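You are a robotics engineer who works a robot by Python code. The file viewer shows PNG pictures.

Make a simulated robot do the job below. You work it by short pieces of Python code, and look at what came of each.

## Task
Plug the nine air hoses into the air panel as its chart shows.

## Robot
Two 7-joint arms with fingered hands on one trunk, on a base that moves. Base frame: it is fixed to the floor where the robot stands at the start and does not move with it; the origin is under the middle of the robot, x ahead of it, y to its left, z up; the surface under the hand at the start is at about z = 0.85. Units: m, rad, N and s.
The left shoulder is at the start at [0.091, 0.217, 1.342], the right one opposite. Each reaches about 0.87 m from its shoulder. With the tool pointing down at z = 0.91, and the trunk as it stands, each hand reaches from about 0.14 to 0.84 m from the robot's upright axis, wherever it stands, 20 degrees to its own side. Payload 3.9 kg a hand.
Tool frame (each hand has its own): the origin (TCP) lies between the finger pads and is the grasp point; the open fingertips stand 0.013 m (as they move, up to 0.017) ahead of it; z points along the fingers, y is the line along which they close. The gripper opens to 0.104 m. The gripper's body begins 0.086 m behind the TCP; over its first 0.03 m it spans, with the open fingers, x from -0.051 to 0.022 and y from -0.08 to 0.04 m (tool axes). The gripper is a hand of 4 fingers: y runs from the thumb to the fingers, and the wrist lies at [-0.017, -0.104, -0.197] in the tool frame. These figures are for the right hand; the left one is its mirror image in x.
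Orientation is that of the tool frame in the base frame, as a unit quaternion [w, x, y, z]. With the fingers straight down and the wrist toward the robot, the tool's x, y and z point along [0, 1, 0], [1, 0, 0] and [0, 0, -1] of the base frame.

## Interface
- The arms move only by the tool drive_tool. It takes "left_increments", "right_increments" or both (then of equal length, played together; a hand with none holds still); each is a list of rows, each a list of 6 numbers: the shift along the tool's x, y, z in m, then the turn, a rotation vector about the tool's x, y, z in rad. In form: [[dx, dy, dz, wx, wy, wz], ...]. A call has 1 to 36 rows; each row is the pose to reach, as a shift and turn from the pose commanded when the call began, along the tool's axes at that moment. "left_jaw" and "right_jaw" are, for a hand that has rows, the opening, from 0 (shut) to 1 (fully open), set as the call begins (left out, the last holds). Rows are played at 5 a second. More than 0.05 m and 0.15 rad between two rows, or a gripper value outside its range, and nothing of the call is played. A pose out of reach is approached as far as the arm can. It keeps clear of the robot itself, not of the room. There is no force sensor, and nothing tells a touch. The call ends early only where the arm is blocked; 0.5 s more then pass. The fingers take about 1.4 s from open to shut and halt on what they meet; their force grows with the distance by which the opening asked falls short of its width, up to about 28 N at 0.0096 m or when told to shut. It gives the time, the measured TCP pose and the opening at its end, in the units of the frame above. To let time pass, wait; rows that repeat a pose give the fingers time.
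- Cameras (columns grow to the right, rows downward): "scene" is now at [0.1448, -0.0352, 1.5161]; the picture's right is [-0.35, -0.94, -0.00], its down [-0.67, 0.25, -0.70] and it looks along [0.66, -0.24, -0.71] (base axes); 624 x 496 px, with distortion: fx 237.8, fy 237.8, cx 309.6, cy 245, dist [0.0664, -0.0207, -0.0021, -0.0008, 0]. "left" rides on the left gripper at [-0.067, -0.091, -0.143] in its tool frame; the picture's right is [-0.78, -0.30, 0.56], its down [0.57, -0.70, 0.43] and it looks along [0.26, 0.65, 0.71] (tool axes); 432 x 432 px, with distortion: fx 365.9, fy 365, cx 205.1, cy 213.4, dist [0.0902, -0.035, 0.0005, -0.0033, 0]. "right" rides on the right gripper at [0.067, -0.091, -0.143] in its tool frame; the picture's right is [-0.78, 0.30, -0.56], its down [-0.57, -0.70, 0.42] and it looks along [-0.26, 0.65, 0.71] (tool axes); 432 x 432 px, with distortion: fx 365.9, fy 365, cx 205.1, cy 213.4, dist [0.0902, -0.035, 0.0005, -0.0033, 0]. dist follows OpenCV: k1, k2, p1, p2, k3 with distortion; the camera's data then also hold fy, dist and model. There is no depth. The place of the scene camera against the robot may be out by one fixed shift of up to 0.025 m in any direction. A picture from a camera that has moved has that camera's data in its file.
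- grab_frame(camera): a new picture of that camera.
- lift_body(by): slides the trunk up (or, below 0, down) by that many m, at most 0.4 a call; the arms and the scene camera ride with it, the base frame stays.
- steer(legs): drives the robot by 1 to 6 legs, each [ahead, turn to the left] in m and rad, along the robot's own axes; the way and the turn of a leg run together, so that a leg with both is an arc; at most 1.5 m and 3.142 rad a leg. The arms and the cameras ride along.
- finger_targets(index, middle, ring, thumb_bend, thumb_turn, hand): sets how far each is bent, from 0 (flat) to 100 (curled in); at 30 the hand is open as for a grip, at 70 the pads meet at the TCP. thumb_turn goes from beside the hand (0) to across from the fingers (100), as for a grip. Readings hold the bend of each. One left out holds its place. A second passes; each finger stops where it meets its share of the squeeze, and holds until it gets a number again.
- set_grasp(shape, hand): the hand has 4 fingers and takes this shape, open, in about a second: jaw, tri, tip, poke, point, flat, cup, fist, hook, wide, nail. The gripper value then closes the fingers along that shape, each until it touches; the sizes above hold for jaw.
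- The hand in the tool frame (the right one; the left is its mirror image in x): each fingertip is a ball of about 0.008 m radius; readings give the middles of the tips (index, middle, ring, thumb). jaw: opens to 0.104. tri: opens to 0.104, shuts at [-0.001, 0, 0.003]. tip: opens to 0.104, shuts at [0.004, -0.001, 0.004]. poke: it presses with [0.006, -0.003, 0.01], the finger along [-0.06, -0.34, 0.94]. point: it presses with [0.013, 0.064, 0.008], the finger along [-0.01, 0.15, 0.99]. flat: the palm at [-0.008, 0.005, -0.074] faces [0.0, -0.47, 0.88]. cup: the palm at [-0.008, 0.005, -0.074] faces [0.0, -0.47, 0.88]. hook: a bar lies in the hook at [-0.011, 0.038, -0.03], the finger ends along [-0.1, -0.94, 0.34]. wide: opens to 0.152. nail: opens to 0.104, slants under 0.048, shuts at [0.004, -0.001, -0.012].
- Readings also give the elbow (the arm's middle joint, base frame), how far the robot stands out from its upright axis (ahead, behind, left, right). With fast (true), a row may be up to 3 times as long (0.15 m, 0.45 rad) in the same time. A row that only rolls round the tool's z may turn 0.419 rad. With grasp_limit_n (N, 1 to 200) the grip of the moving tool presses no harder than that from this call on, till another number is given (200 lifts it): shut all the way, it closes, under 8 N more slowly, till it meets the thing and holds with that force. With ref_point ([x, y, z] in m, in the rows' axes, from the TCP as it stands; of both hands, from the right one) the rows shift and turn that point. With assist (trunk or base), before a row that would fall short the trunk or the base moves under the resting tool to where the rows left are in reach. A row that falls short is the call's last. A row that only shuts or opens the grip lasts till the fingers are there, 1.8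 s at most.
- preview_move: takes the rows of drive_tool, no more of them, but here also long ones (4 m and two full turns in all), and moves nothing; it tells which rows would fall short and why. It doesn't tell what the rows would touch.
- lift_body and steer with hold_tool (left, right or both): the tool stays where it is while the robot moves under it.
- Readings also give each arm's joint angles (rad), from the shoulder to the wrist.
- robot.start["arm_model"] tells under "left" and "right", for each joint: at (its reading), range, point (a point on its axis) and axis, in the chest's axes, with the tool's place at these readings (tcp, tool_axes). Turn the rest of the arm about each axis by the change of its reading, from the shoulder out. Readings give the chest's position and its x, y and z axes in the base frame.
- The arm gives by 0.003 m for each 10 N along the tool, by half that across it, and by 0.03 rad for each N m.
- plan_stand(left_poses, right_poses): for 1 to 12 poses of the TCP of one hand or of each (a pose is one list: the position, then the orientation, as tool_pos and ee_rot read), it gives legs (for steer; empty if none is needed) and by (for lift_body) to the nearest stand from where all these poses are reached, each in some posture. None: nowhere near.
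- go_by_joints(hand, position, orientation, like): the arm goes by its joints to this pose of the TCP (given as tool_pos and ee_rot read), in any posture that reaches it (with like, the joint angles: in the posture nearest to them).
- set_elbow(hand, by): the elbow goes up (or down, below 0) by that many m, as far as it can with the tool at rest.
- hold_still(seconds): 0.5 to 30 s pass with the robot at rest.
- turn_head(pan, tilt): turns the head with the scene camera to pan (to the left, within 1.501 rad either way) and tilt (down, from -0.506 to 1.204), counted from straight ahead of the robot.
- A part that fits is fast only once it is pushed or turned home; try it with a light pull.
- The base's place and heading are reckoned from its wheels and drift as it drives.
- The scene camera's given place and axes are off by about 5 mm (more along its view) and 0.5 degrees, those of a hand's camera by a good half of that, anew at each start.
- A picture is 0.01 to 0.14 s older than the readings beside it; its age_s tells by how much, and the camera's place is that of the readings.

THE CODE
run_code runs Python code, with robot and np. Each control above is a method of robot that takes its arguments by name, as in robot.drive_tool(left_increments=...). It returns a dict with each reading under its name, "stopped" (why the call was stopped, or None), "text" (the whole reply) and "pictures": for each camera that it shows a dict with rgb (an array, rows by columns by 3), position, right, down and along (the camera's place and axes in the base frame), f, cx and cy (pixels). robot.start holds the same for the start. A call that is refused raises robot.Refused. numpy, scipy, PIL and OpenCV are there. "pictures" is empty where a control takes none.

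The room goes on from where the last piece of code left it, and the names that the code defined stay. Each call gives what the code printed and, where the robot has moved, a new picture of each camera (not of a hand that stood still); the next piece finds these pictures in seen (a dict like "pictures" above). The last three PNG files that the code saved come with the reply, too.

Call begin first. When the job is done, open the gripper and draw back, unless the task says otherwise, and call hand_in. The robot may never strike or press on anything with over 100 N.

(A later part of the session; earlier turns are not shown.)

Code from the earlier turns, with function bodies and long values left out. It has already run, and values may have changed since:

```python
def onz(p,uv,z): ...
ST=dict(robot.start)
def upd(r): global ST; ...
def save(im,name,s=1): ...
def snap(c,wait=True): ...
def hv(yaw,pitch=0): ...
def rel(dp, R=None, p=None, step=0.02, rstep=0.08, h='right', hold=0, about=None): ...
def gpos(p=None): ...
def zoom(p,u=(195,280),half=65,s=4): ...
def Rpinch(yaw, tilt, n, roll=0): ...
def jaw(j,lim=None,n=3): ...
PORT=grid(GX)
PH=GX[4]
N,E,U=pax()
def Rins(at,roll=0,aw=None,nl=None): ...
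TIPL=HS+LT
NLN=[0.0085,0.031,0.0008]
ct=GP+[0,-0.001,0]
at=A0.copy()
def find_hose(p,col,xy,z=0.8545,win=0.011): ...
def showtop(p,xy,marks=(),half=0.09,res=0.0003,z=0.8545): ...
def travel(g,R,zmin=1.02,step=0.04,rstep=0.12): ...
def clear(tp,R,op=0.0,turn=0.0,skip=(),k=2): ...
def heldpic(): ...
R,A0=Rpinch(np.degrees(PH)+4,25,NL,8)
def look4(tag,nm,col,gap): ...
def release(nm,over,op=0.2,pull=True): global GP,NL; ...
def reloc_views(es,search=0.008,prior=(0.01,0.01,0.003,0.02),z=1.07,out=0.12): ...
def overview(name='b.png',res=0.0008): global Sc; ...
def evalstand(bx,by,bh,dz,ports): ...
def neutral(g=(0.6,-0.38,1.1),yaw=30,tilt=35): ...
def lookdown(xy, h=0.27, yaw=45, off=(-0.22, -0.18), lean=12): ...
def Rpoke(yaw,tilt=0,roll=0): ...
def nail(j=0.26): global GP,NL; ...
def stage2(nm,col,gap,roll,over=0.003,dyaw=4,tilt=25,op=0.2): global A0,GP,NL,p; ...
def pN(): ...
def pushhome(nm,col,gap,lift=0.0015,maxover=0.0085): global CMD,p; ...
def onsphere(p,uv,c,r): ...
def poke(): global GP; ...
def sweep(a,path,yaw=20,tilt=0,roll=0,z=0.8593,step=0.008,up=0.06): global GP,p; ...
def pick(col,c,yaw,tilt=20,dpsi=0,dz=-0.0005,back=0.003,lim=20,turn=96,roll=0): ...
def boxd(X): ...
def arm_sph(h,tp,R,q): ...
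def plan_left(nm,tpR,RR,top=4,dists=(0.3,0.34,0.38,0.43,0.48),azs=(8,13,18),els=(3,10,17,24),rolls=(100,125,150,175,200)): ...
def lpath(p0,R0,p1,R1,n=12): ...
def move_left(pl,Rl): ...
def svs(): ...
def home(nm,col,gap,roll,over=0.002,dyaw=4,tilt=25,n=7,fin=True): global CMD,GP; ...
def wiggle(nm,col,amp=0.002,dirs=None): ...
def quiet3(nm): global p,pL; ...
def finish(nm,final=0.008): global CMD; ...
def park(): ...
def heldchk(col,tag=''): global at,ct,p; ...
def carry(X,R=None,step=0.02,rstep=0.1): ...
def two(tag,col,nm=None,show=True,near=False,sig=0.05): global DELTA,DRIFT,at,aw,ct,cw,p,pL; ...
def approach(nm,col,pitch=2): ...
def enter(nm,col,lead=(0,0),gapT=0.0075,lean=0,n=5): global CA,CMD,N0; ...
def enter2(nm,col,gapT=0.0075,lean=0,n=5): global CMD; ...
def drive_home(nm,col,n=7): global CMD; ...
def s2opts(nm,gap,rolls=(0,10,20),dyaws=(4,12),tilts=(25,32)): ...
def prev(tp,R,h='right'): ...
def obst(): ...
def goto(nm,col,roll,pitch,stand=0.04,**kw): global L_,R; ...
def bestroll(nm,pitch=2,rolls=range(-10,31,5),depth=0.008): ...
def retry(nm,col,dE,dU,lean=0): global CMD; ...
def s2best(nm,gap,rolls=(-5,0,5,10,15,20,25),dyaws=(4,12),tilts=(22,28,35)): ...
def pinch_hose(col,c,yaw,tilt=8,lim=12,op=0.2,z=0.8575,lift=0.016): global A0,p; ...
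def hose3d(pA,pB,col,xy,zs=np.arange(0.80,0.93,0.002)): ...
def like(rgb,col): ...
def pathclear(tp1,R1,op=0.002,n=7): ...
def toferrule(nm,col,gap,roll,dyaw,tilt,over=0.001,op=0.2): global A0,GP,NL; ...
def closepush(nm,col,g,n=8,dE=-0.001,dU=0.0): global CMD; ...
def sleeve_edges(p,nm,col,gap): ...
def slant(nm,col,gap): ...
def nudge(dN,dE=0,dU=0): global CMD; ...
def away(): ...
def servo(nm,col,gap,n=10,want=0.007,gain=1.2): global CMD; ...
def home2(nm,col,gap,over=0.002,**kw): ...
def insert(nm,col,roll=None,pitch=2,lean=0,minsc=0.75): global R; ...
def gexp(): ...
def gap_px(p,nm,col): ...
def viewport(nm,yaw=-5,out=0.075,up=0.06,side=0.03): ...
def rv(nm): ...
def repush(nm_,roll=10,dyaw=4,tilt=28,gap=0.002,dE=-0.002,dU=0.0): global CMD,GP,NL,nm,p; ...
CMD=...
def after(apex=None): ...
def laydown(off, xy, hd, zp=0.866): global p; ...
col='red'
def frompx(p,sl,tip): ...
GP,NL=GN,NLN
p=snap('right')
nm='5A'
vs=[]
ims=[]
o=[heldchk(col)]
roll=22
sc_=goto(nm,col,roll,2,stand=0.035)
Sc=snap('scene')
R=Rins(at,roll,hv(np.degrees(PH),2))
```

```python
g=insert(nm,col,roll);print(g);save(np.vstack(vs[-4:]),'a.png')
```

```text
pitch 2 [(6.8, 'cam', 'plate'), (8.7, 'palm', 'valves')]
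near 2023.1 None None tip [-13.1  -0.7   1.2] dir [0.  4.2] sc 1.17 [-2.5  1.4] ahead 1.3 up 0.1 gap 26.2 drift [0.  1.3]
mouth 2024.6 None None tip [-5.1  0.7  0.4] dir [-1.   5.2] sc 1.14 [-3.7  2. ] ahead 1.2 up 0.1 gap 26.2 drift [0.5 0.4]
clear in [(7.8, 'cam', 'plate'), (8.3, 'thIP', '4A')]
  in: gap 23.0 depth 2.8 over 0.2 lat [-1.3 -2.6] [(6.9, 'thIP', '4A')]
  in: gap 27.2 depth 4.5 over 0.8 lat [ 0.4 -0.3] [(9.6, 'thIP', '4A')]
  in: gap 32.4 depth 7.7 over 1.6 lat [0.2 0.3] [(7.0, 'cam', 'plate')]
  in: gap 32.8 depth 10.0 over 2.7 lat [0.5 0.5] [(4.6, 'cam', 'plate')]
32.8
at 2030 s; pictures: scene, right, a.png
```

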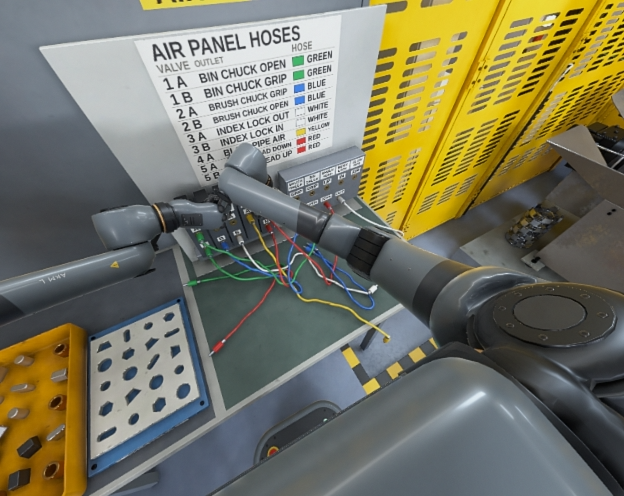

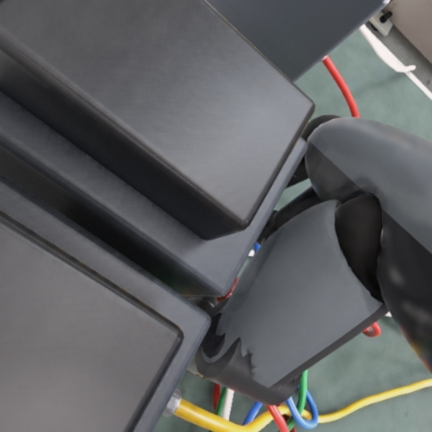

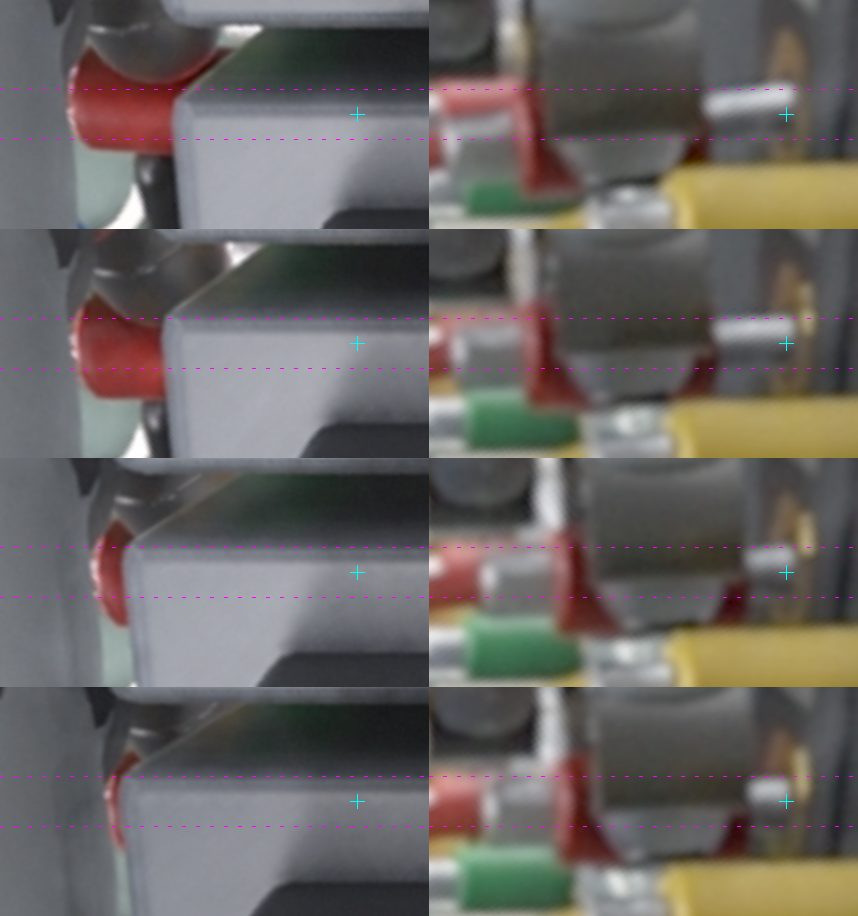

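```python
ok=home2(nm,col,0.007,over=max(CMD-pN(),0),rolls=(10,15,20,25),tilts=(22,28,35));print(ok);save(np.vstack(vs[-4:]),'a.png')
```

```text
s2 20 4 28 (10.7, 'thIP', '4A') m 0.23 left 0.036
path (4.8, 'cam', 'plate')
open: gap 5.2 [-1.5  2.8] pinch [-41.   -1.7  -0.2] [(11.5, 'thIP', '4A'), (18.1, 'thumb', '4A')]
  gap 5.4 over 0.0 lean [-4.  -0.6] pinch [-37.4  -2.   -0.3]
  gap 6.0 over 3.6 lean [-3.  -2.1] pinch [-37.1  -2.1  -0.1]
  gap 5.8 over 3.5 lean [-1.   1.3] pinch [-36.6  -5.1  -2.4]
  gap 4.0 over 5.4 lean [-1.1 -1.5] pinch [-34.5  -4.6  -1.2]
  gap 0.0 over 4.4 lean [-0.7  0.8] pinch [-30.9  -6.3  -1.3]
  gap 0.0 over 5.4 lean [-0.9  0.9] pinch [-29.3  -5.9  -1.5]
final pinch [-29.6  -5.3  -1. ] [ 0.0079  0.0111 -0.0114  0.0001 -0.006  -0.016 ] cam [-0.0121  0.1808  1.1842]
pull pinch [-31.8  -6.3  -0.9] [ 0.0079  0.0111 -0.0114  0.0009 -0.0064 -0.0159] cam [-0.0152  0.1801  1.1844]
free pinch [-75.9  -3.1  60. ] [ 0.0094  0.0205 -0.0116  0.     -0.0222 -0.0128] cam [-0.0609  0.1844  1.2446]
True
at 2057 s; pictures: scene, right, a.png
```

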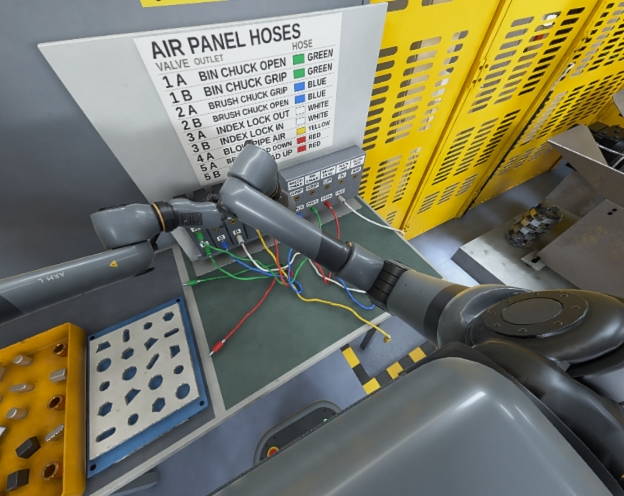

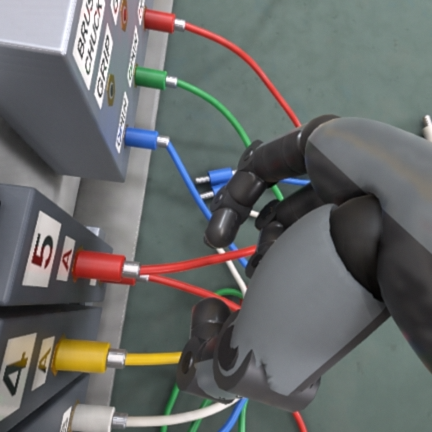

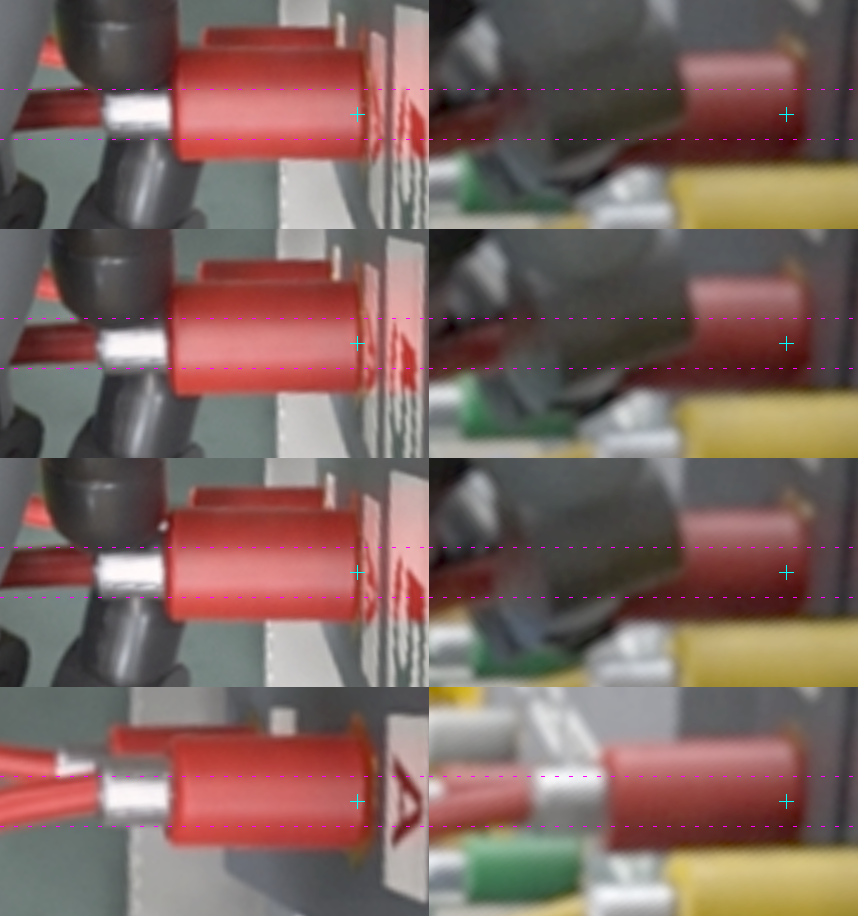

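```python
after((0.52,-0.33))
```

```text
left direct [0.091 0.128 0.099]
[-0.019, 1.789, -0.766, 2.393, 0.848, 0.506, -1.452]
ik [-0.1   0.51 -0.05  2.24  0.15 -1.28  1.37] 0.0
[-0.12, 0.648, -0.089, 2.25, 0.188, -1.241, 1.491] [0.1171, -0.359, 1.1071]
at 2068 s; pictures: scene, right, left, b.png
```

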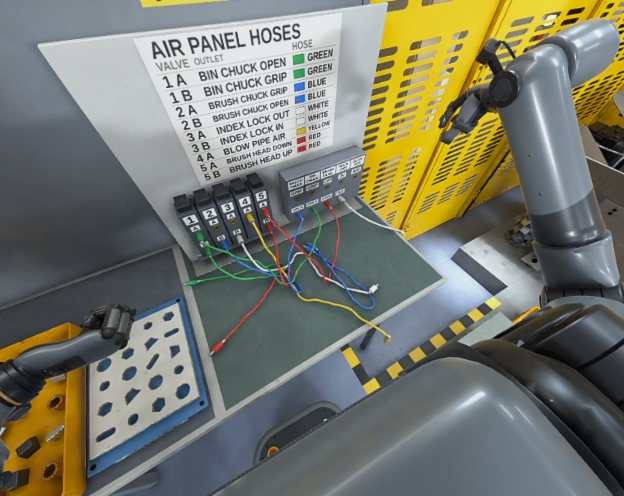

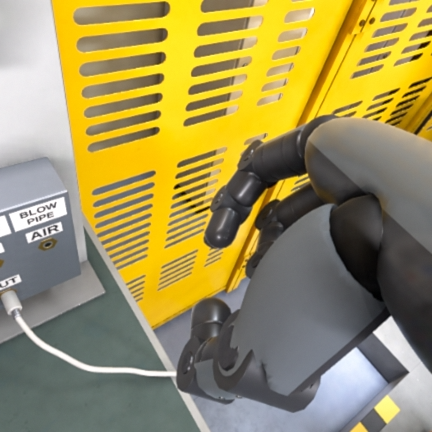

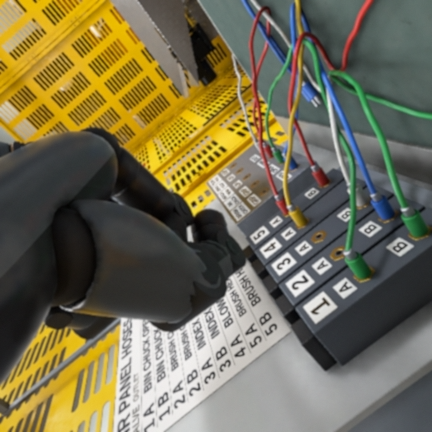

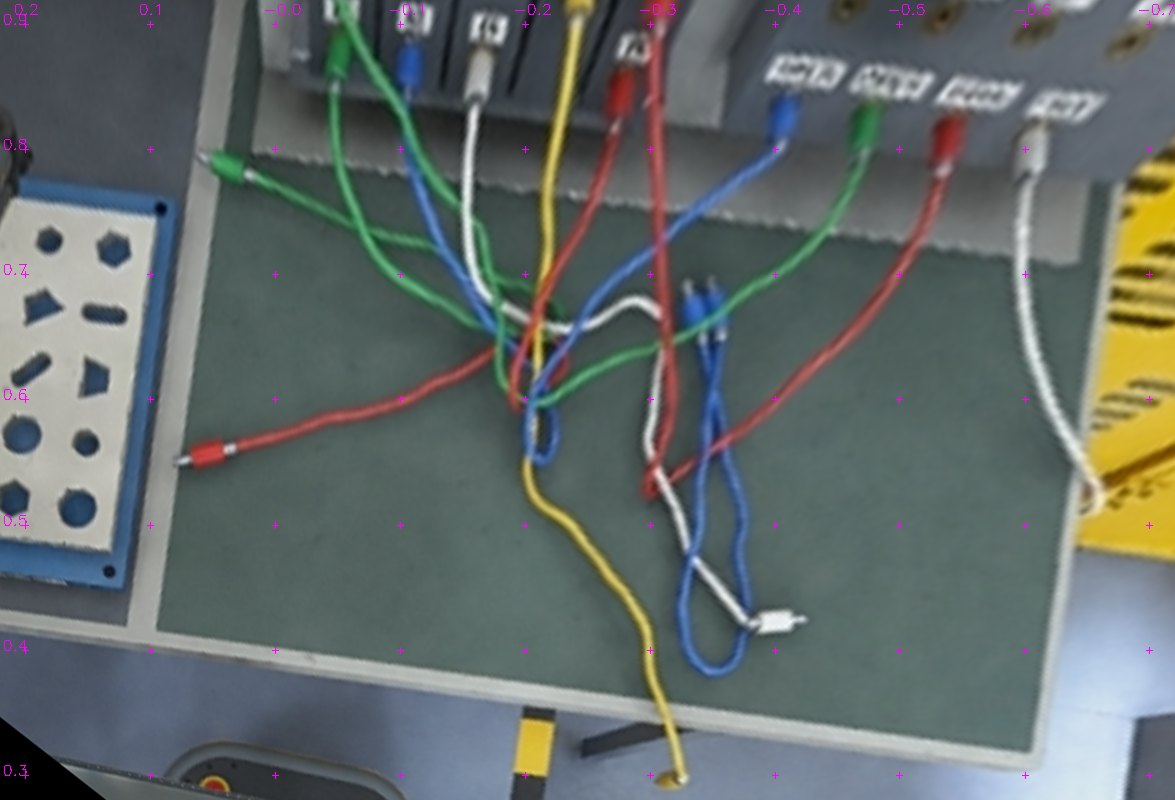

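```python
neutral((0.58,-0.35,1.08),30,25)
xy=(0.52,-0.36);pA=lookdown(xy,0.29,30,off=(-0.25,-0.1));a=showtop(pA,xy,half=0.17,res=0.0004);save(a,'a.png');print(pA['position'],ST['right_elbow'])
```

```text
ik [-0.09  0.34 -0.13  2.26 -0.07 -1.47  1.23] 0.0
[-0.094, 0.595, -0.202, 2.288, 0.054, -1.442, 1.449] [0.1282, -0.3472, 1.0969]
[ 0.4442 -0.2883  1.1424] [0.0526, -0.2319, 1.0754]
at 2073 s; pictures: scene, right, a.png
```

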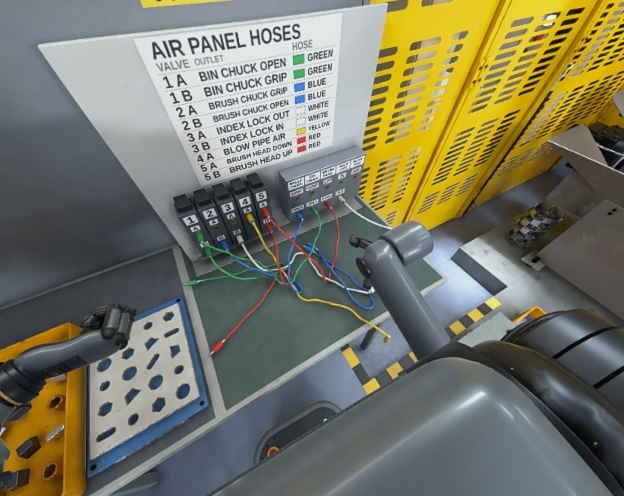

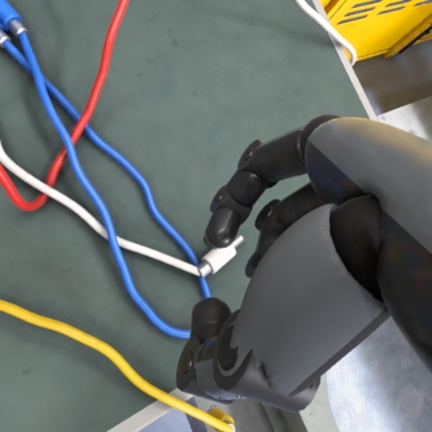

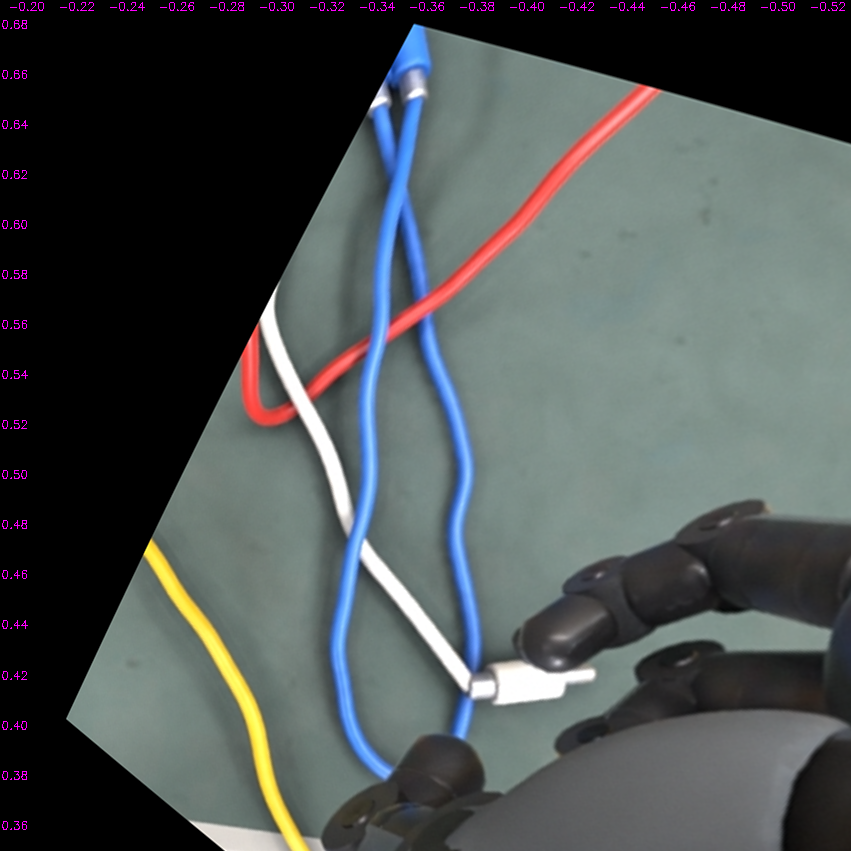

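```python
def elbd():
    x,y,h=ST['robot x, y, heading'];d=np.array(ST['right_elbow'][:2])-[x,y];return np.round([d@[np.cos(h),np.sin(h)],d@[-np.sin(h),np.cos(h)]],3)
def elb(by=0.04):
    if elbd()[1]>-0.34 and elbd()[0]<0.2: upd(robot.set_elbow(hand='right',by=by))
    print('elbow',elbd(),ST['right_joint angles'])
elb();upd(robot.lift_body(by=0.11,hold_tool='right'));elb()
c,hd=find_hose(pA,'blue',np.array([0.503,-0.3755]));print(c,hd)
save(pinch_hose('blue',c,2,tilt=6,z=0.8578,lift=0.02,op=0.2),'a.png');print(elbd())
```

```text
elbow [-0.037 -0.365] [-0.449, 0.534, -0.084, 2.416, 0.251, -1.628, 1.213]
elbow [-0.045 -0.354] [-0.476, 0.497, -0.208, 2.136, 0.136, -1.318, 1.227]
[ 0.5031 -0.3754  0.8545] -178.19987787336746
clear [(150.8, 'cam', 'c1b'), (152.8, 'cam', '5A')]
[-0.0008 -0.0017  0.0002]
0.0001 [ 0.0076  0.0004 -0.012   0.0004 -0.0152 -0.0129] [-0.054, 0.225, -0.374, 1.349, -0.44, -1.41, 2.105]
[ 0.082 -0.276]
at 2087 s; pictures: scene, right, left, a.png
```

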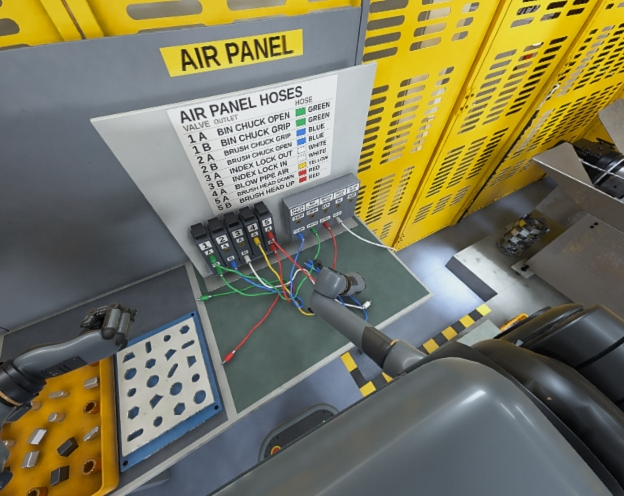

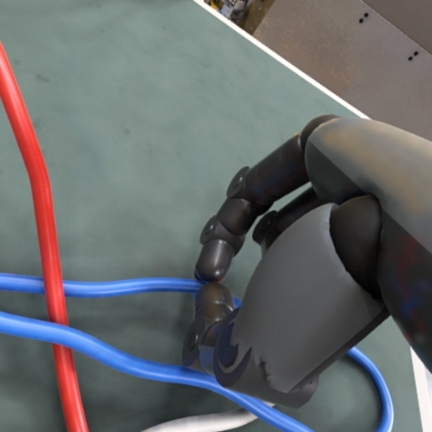

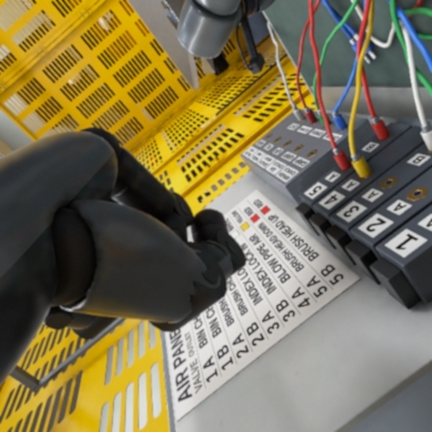

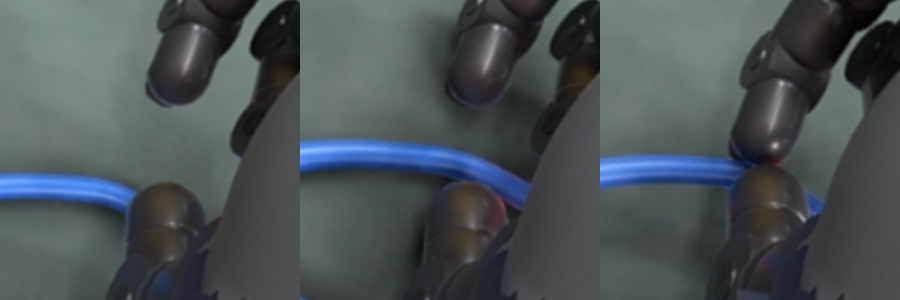

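```python
jaw(0.2,200);elb(0.04)
rel([0,-0.02,0.01]);pB=snap('right');rel([0,0.03,0]);pA=snap('right')
for xy in[(0.52,-0.372),(0.53,-0.368)]: print(hose3d(pA,pB,'blue',xy,zs=np.arange(0.845,0.875,0.001)))
xy=(0.51,-0.37);save(np.hstack([showtop(pA,xy,half=0.05,res=0.00025),showtop(pB,xy,half=0.05,res=0.00025)]),'a.png')
```

```text
elbow [ 0.121 -0.368] [0.098, 0.595, -0.81, 1.443, -0.017, -1.497, 2.435]
(array([ 0.5192, -0.3688,  0.855 ]), np.float64(-167.44284002327973), np.float64(7.807346458595855e-06))
(array([ 0.5294, -0.3658,  0.856 ]), np.float64(-162.33695382973593), np.float64(8.101124489759842e-05))
at 2092 s; pictures: scene, right, a.png
```

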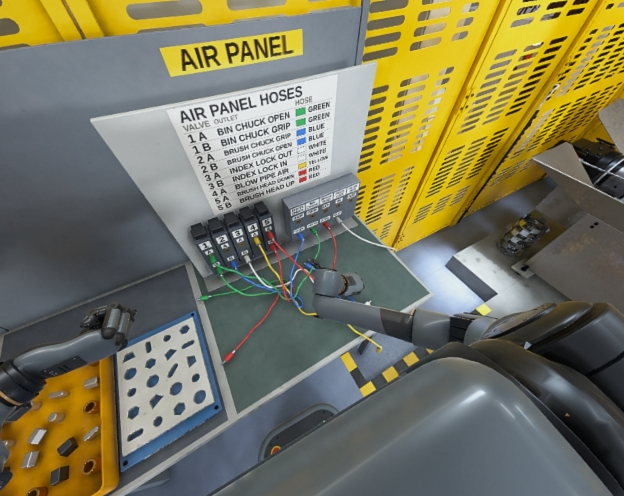

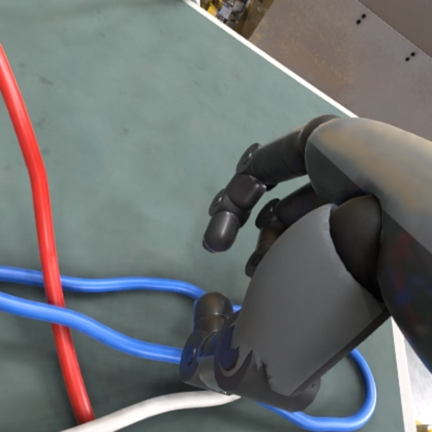

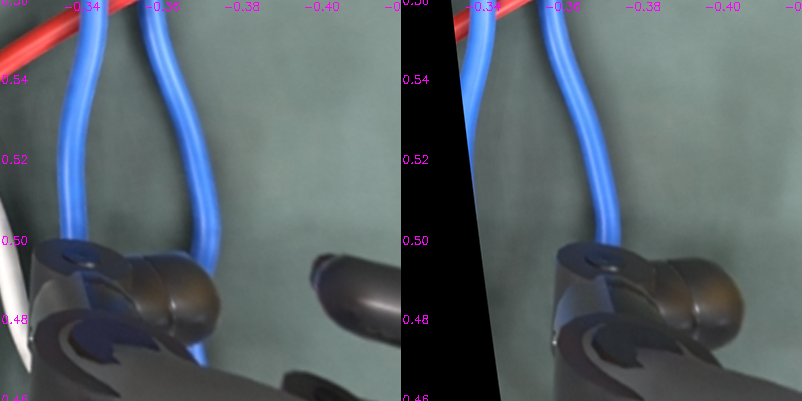

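```python
def pinch2(col,c,yaw,tilt=6,lim=12,op=0.2,z=0.8575,lift=0.018,zh=0.8545):
    global p,A0
    R,A0=Rpinch(yaw,tilt,NL);g=np.array([c[0],c[1],z]);print('clear',clear(g-R@GP,R,0.003))
    if np.linalg.norm(gpos()-g)>0.05: travel(g+[0,0,0.03],R,zmin=min(gpos()[2],1.0));jaw(op,200,n=1)
    p=snap('right');rel(g+[0,0,0.008]-gpos(p),R,p,about=GP,step=0.008)
    p=snap('right');im0=zoom(p,(205,275),75,2)
    h,hd=find_hose(p,col,g[:2]+hv(yaw)[:2]*0.008,z=zh,win=0.007);d=hv(hd);h=h+d*((g-h)@hv(yaw))/(d@hv(yaw));print('hose',h,hd,(h-g).round(4))
    if np.linalg.norm((h-g)[:2])<0.008: g[:2]=h[:2]
    rel(g-gpos(p),None,p,step=0.005);p=snap('right');im1=zoom(p,(205,275),75,2);print(gpos(p)-g)
    jaw(0,lim);rel([0,0,lift],step=0.008)
    p=snap('right');print(ST['right_gripper_width'],p['tips'][[0,3]].ravel(),elbd());return np.hstack([im0,im1,zoom(p,(205,275),75,2)])
save(pinch2('blue',(0.510,-0.3705),6),'a.png')
```

```text
clear [(149.6, 'cam', '5A'), (153.8, 'cam', 'c1b')]
hose [ 0.51   -0.3708  0.8545] -167.26863336909335 [ 0.     -0.0003 -0.003 ]
[0.0016 0.0002 0.001 ]
0.0 [ 0.0073  0.0017 -0.0115  0.0012 -0.0149 -0.0123] [ 0.12  -0.366]
at 2100 s; pictures: scene, right, a.png
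```

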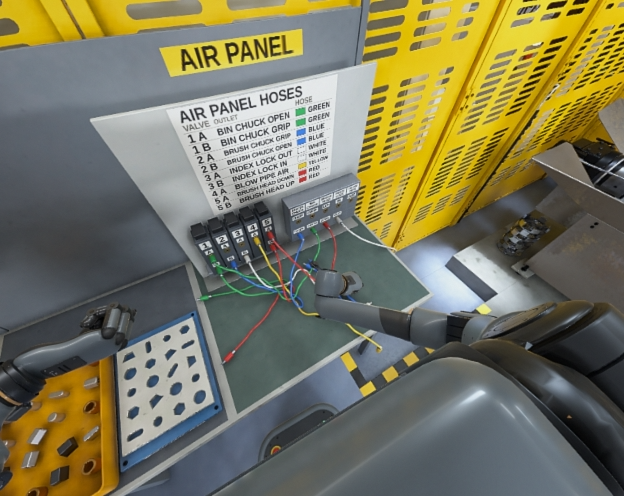

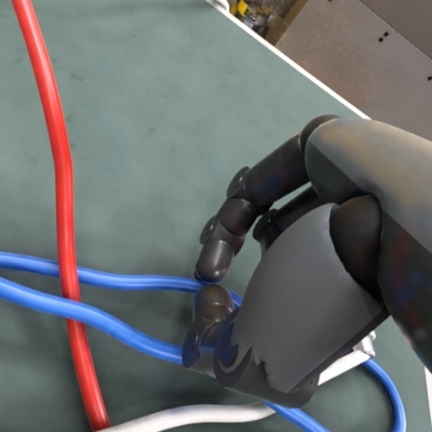

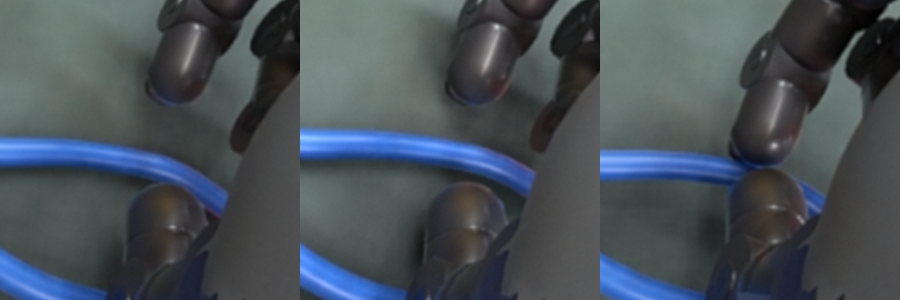

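```python
jaw(0.2,200)
save(pinch2('blue',(0.510,-0.3708),6,z=0.8542),'a.png')
```

```text
clear [(149.9, 'cam', '5A'), (152.6, 'cam', 'c1b')]
hose [ 0.5098 -0.369   0.8545] -167.76031757663372 [-0.0002  0.0018  0.0003]
[ 0.0005 -0.0005  0.0045]
0.0 [ 0.0071  0.0025 -0.0117  0.0018 -0.0153 -0.0136] [ 0.125 -0.372]
at 2108 s; pictures: scene, a.png
```

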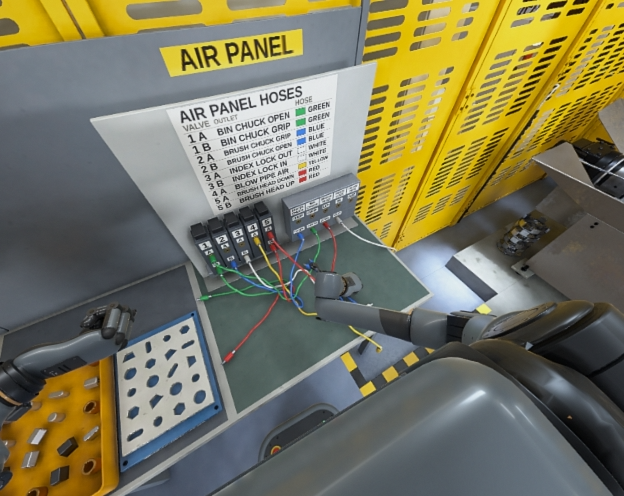

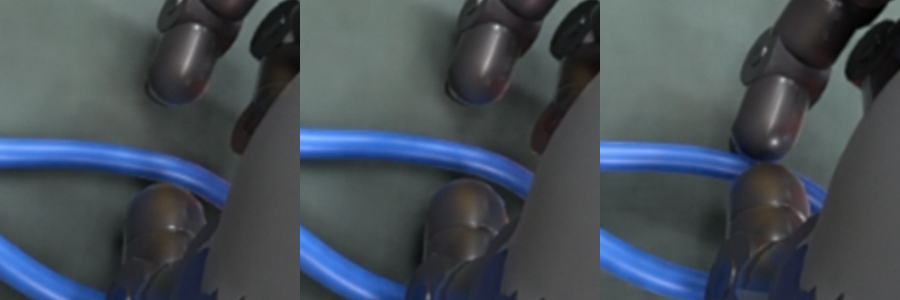

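```python
jaw(0.2,200)
rel([-0.03,0.02,0.025]);pB=snap('right');rel([0,0.045,0]);pA=snap('right');print(pA['position'],pB['position'],gpos())
for xy in[(0.50,-0.337),(0.52,-0.337),(0.54,-0.339)]: print(hose3d(pA,pB,'blue',xy,zs=np.arange(0.85,0.885,0.001)))
xy=(0.52,-0.34);save(np.hstack([showtop(pA,xy,half=0.07,res=0.0003),showtop(pB,xy,half=0.07,res=0.0003)]),'a.png')
```

```text
[ 0.5404 -0.2245  1.0307] [ 0.5418 -0.2703  1.0296] [ 0.4785 -0.3036  0.8983]
(array([ 0.4999, -0.3352,  0.866 ]), np.float64(177.91197639502582), np.float64(3.755849260955624e-05))
(array([ 0.5201, -0.3346,  0.867 ]), np.float64(178.1502873256042), np.float64(7.770382774273439e-05))
(array([ 0.5418, -0.3384,  0.876 ]), np.float64(-131.09307834572468), np.float64(0.0013131784603610806))
at 2112 s; pictures: scene, right, a.png
```

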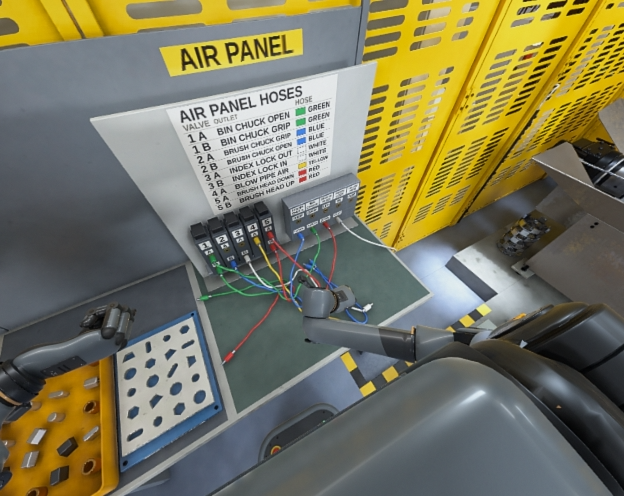

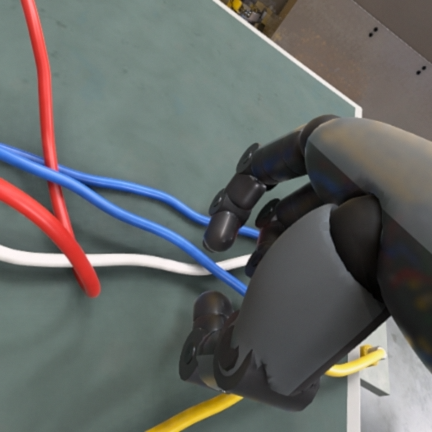

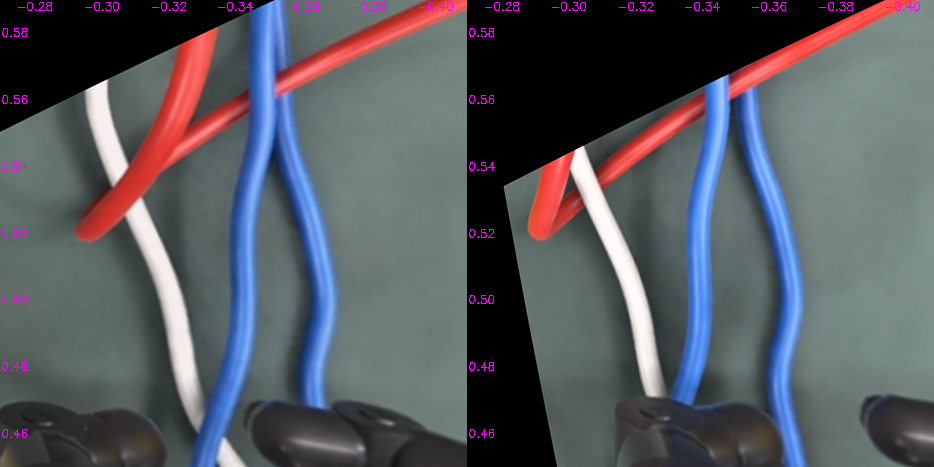

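```python
save(pinch2('blue',(0.498,-0.3352),-2,z=0.8683,zh=0.866,op=0.17),'a.png')
```

```text
clear [(145.3, 'cam', '5A'), (158.2, 'cam', '5B')]
hose [ 0.498  -0.3355  0.866 ] -178.40150382451495 [-0.     -0.0003 -0.0023]
[-0.0003 -0.0004 -0.0002]
0.0 [ 0.0079  0.0049 -0.0109  0.0018 -0.012  -0.0121] [ 0.115 -0.352]
at 2120 s; pictures: scene, right, a.png
```

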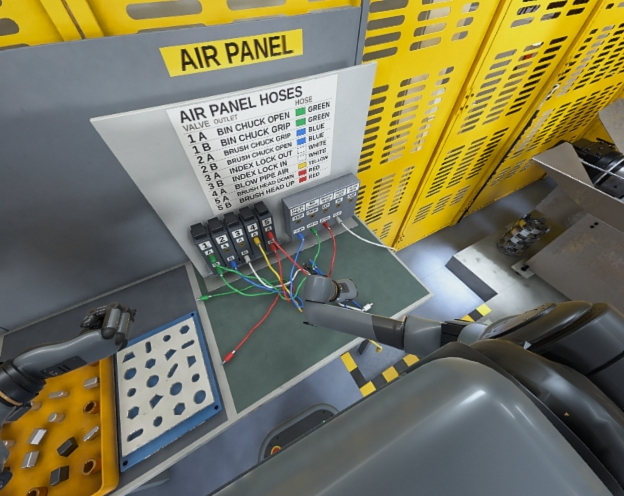

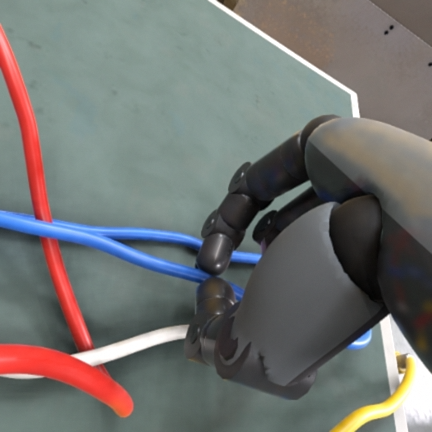

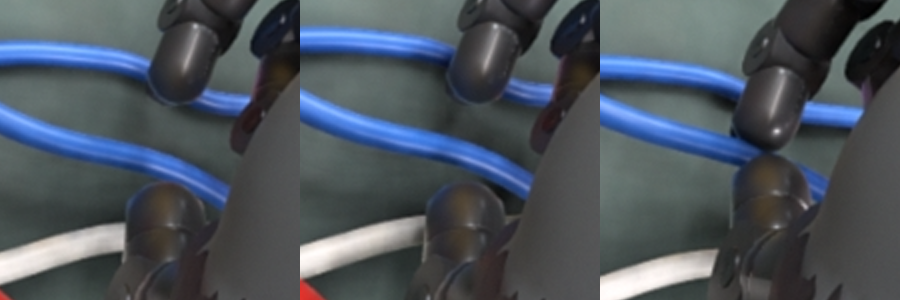

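```python
rel([-0.03,-0.01,0.02],step=0.008);p=snap('right');i0=p['rgb']
rel([-0.03,-0.05,0.01],step=0.01);p=snap('right');save(np.hstack([i0,p['rgb']]),'a.png');print(gpos(),elbd())
```

```text
[ 0.4376 -0.3965  0.9175] [ 0.055 -0.404]
at 2124 s; pictures: scene, right, a.png
```

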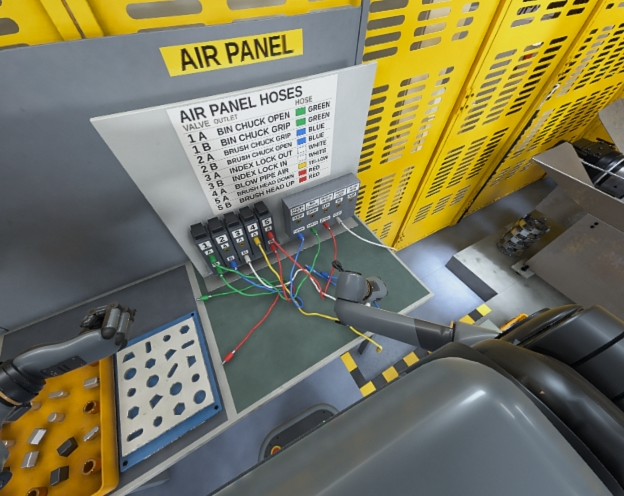

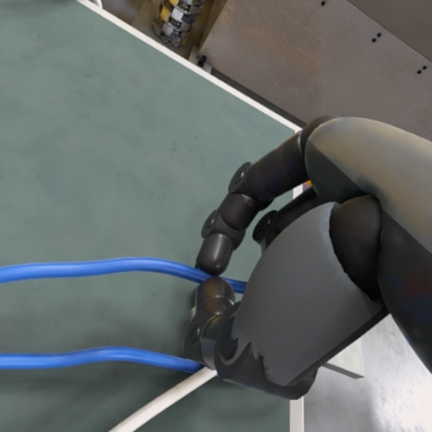

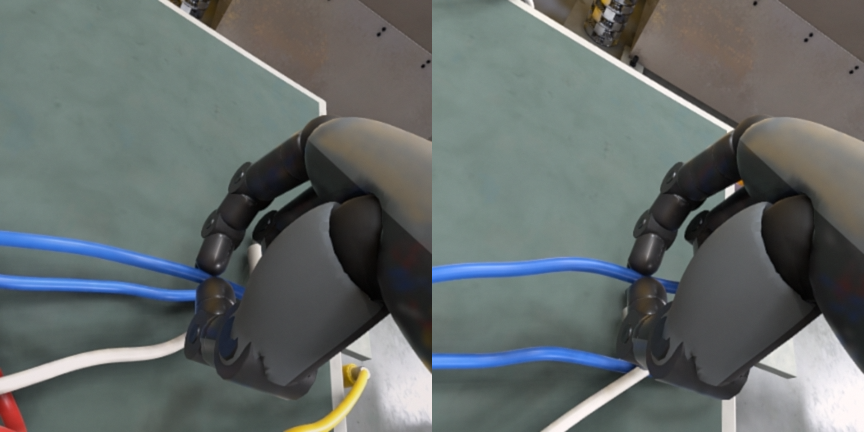

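```python
R,_=Rpinch(12,8,NLN)
rel(np.array([0.42,-0.46,0.975])-gpos(),R,about=GP,step=0.012);Sc=snap('scene');i0=zoom(Sc,(335,275),60,4)
rel(np.array([0.41,-0.53,0.96])-gpos(),step=0.012);Sc=snap('scene');p=snap('right');save(np.hstack([i0,zoom(Sc,(335,275),60,4)]),'a.png');print(gpos(),elbd())
```

```text
[ 0.4098 -0.5294  0.9589] [ 0.024 -0.476]
at 2131 s; pictures: scene, right, a.png
```

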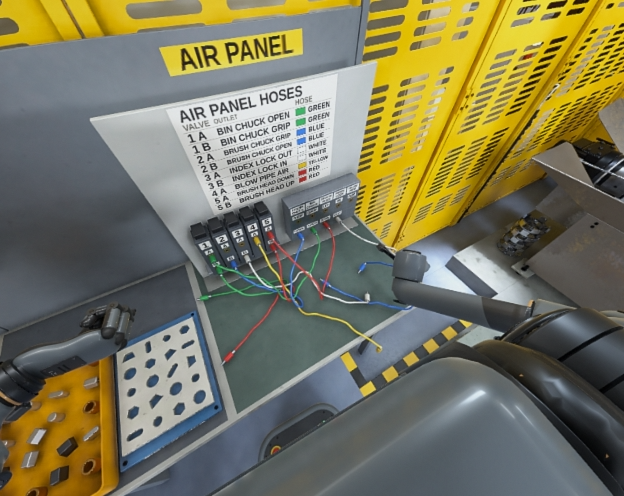

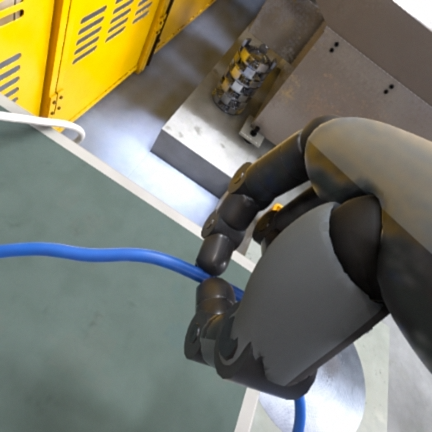

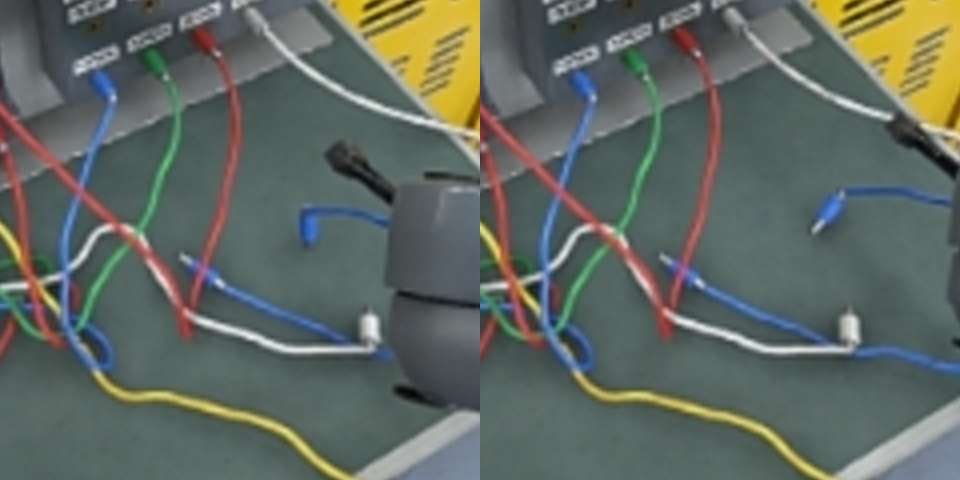

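```python
rel([0.02,0.0,0.03],step=0.012);upd(robot.hold_still(seconds=1.5));Sc=snap('scene');save(zoom(Sc,(370,265),30,10),'a.png');print(gpos(),Sc['position'])
```

```text
[ 0.43   -0.5304  0.9908] [ 0.2597 -0.0254  1.6348]
at 2135 s; pictures: scene, right, a.png
```

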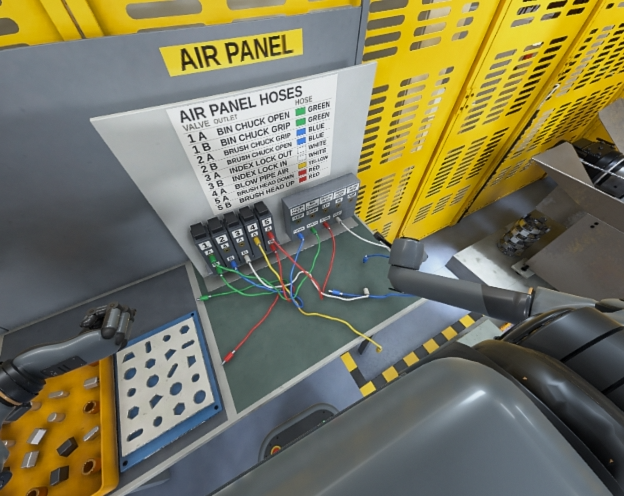

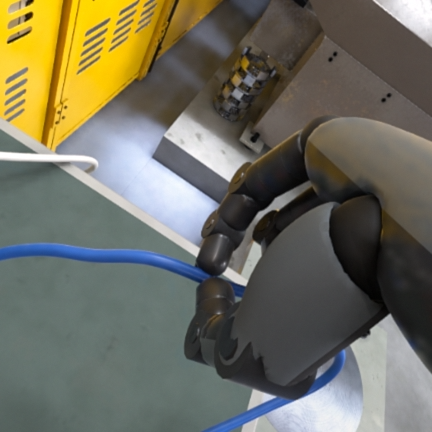

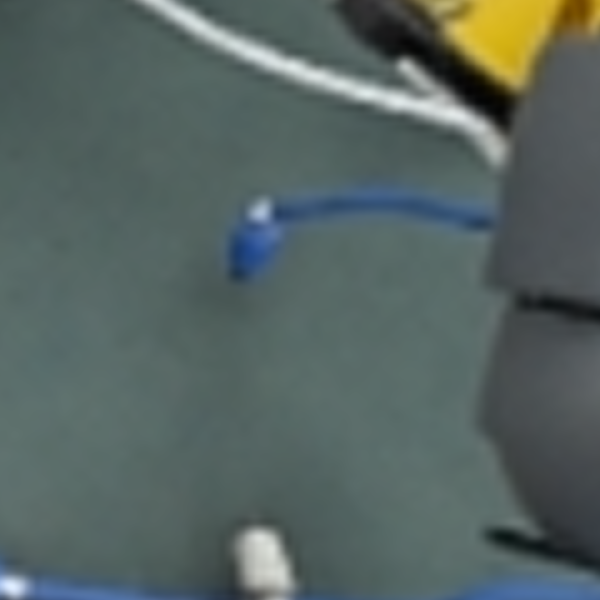

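```python
for z in(0.90,0.915,0.93): F=onz(Sc,np.array([365.6,255.8]),z);print(F,F-gpos(),np.linalg.norm(F-gpos()))
g=gpos()
for d in([0.02,0.005,0.0],[0.018,0.005,-0.02],[0.0,0.0,-0.035],[-0.025,-0.005,-0.06],[-0.045,-0.01,-0.09],[-0.055,-0.012,-0.122]):
    rel(g+d-gpos(),step=0.008)
Sc=snap('scene');save(zoom(Sc,(370,280),50,7),'a.png');print(gpos())
```

```text
[ 0.5507 -0.5161  0.9   ] [ 0.1207  0.0143 -0.0908] 0.15173728228010944
[ 0.5447 -0.5061  0.915 ] [ 0.1148  0.0243 -0.0758] 0.13968790716647
[ 0.5388 -0.4961  0.93  ] [ 0.1088  0.0343 -0.0608] 0.12931549695024275
[ 0.3751 -0.5426  0.8687]
at 2144 s; pictures: scene, right, a.png
```

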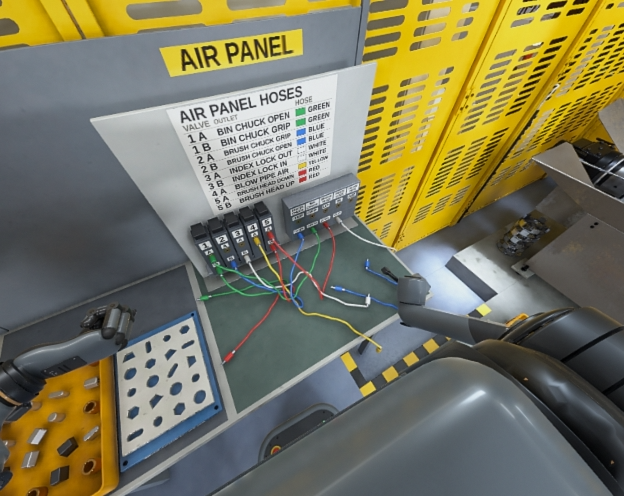

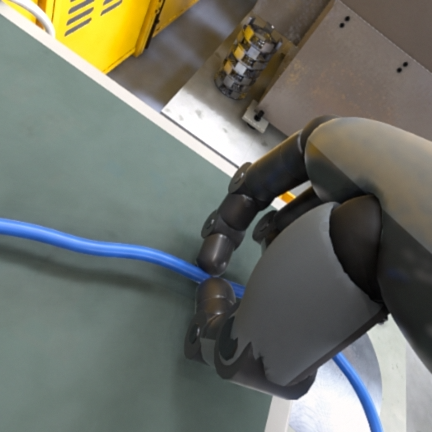

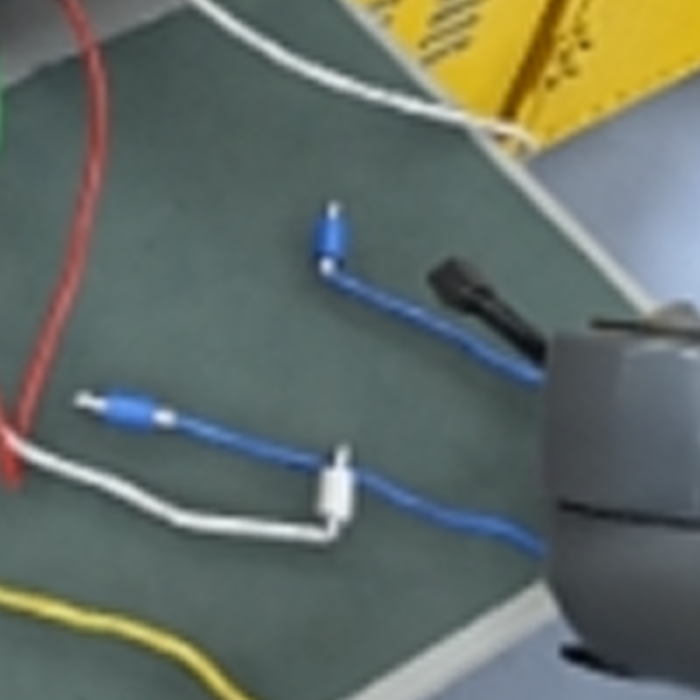

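```python
R,_=Rpinch(2,8,NLN)
rel([-0.03,-0.012,0],R,about=GP,step=0.008);Sc=snap('scene');save(zoom(Sc,(370,280),50,7),'a.png');print(gpos(),elbd())
```

```text
[ 0.3448 -0.5531  0.8688] [ 0.014 -0.446]
at 2146 s; pictures: scene, right, a.png
```

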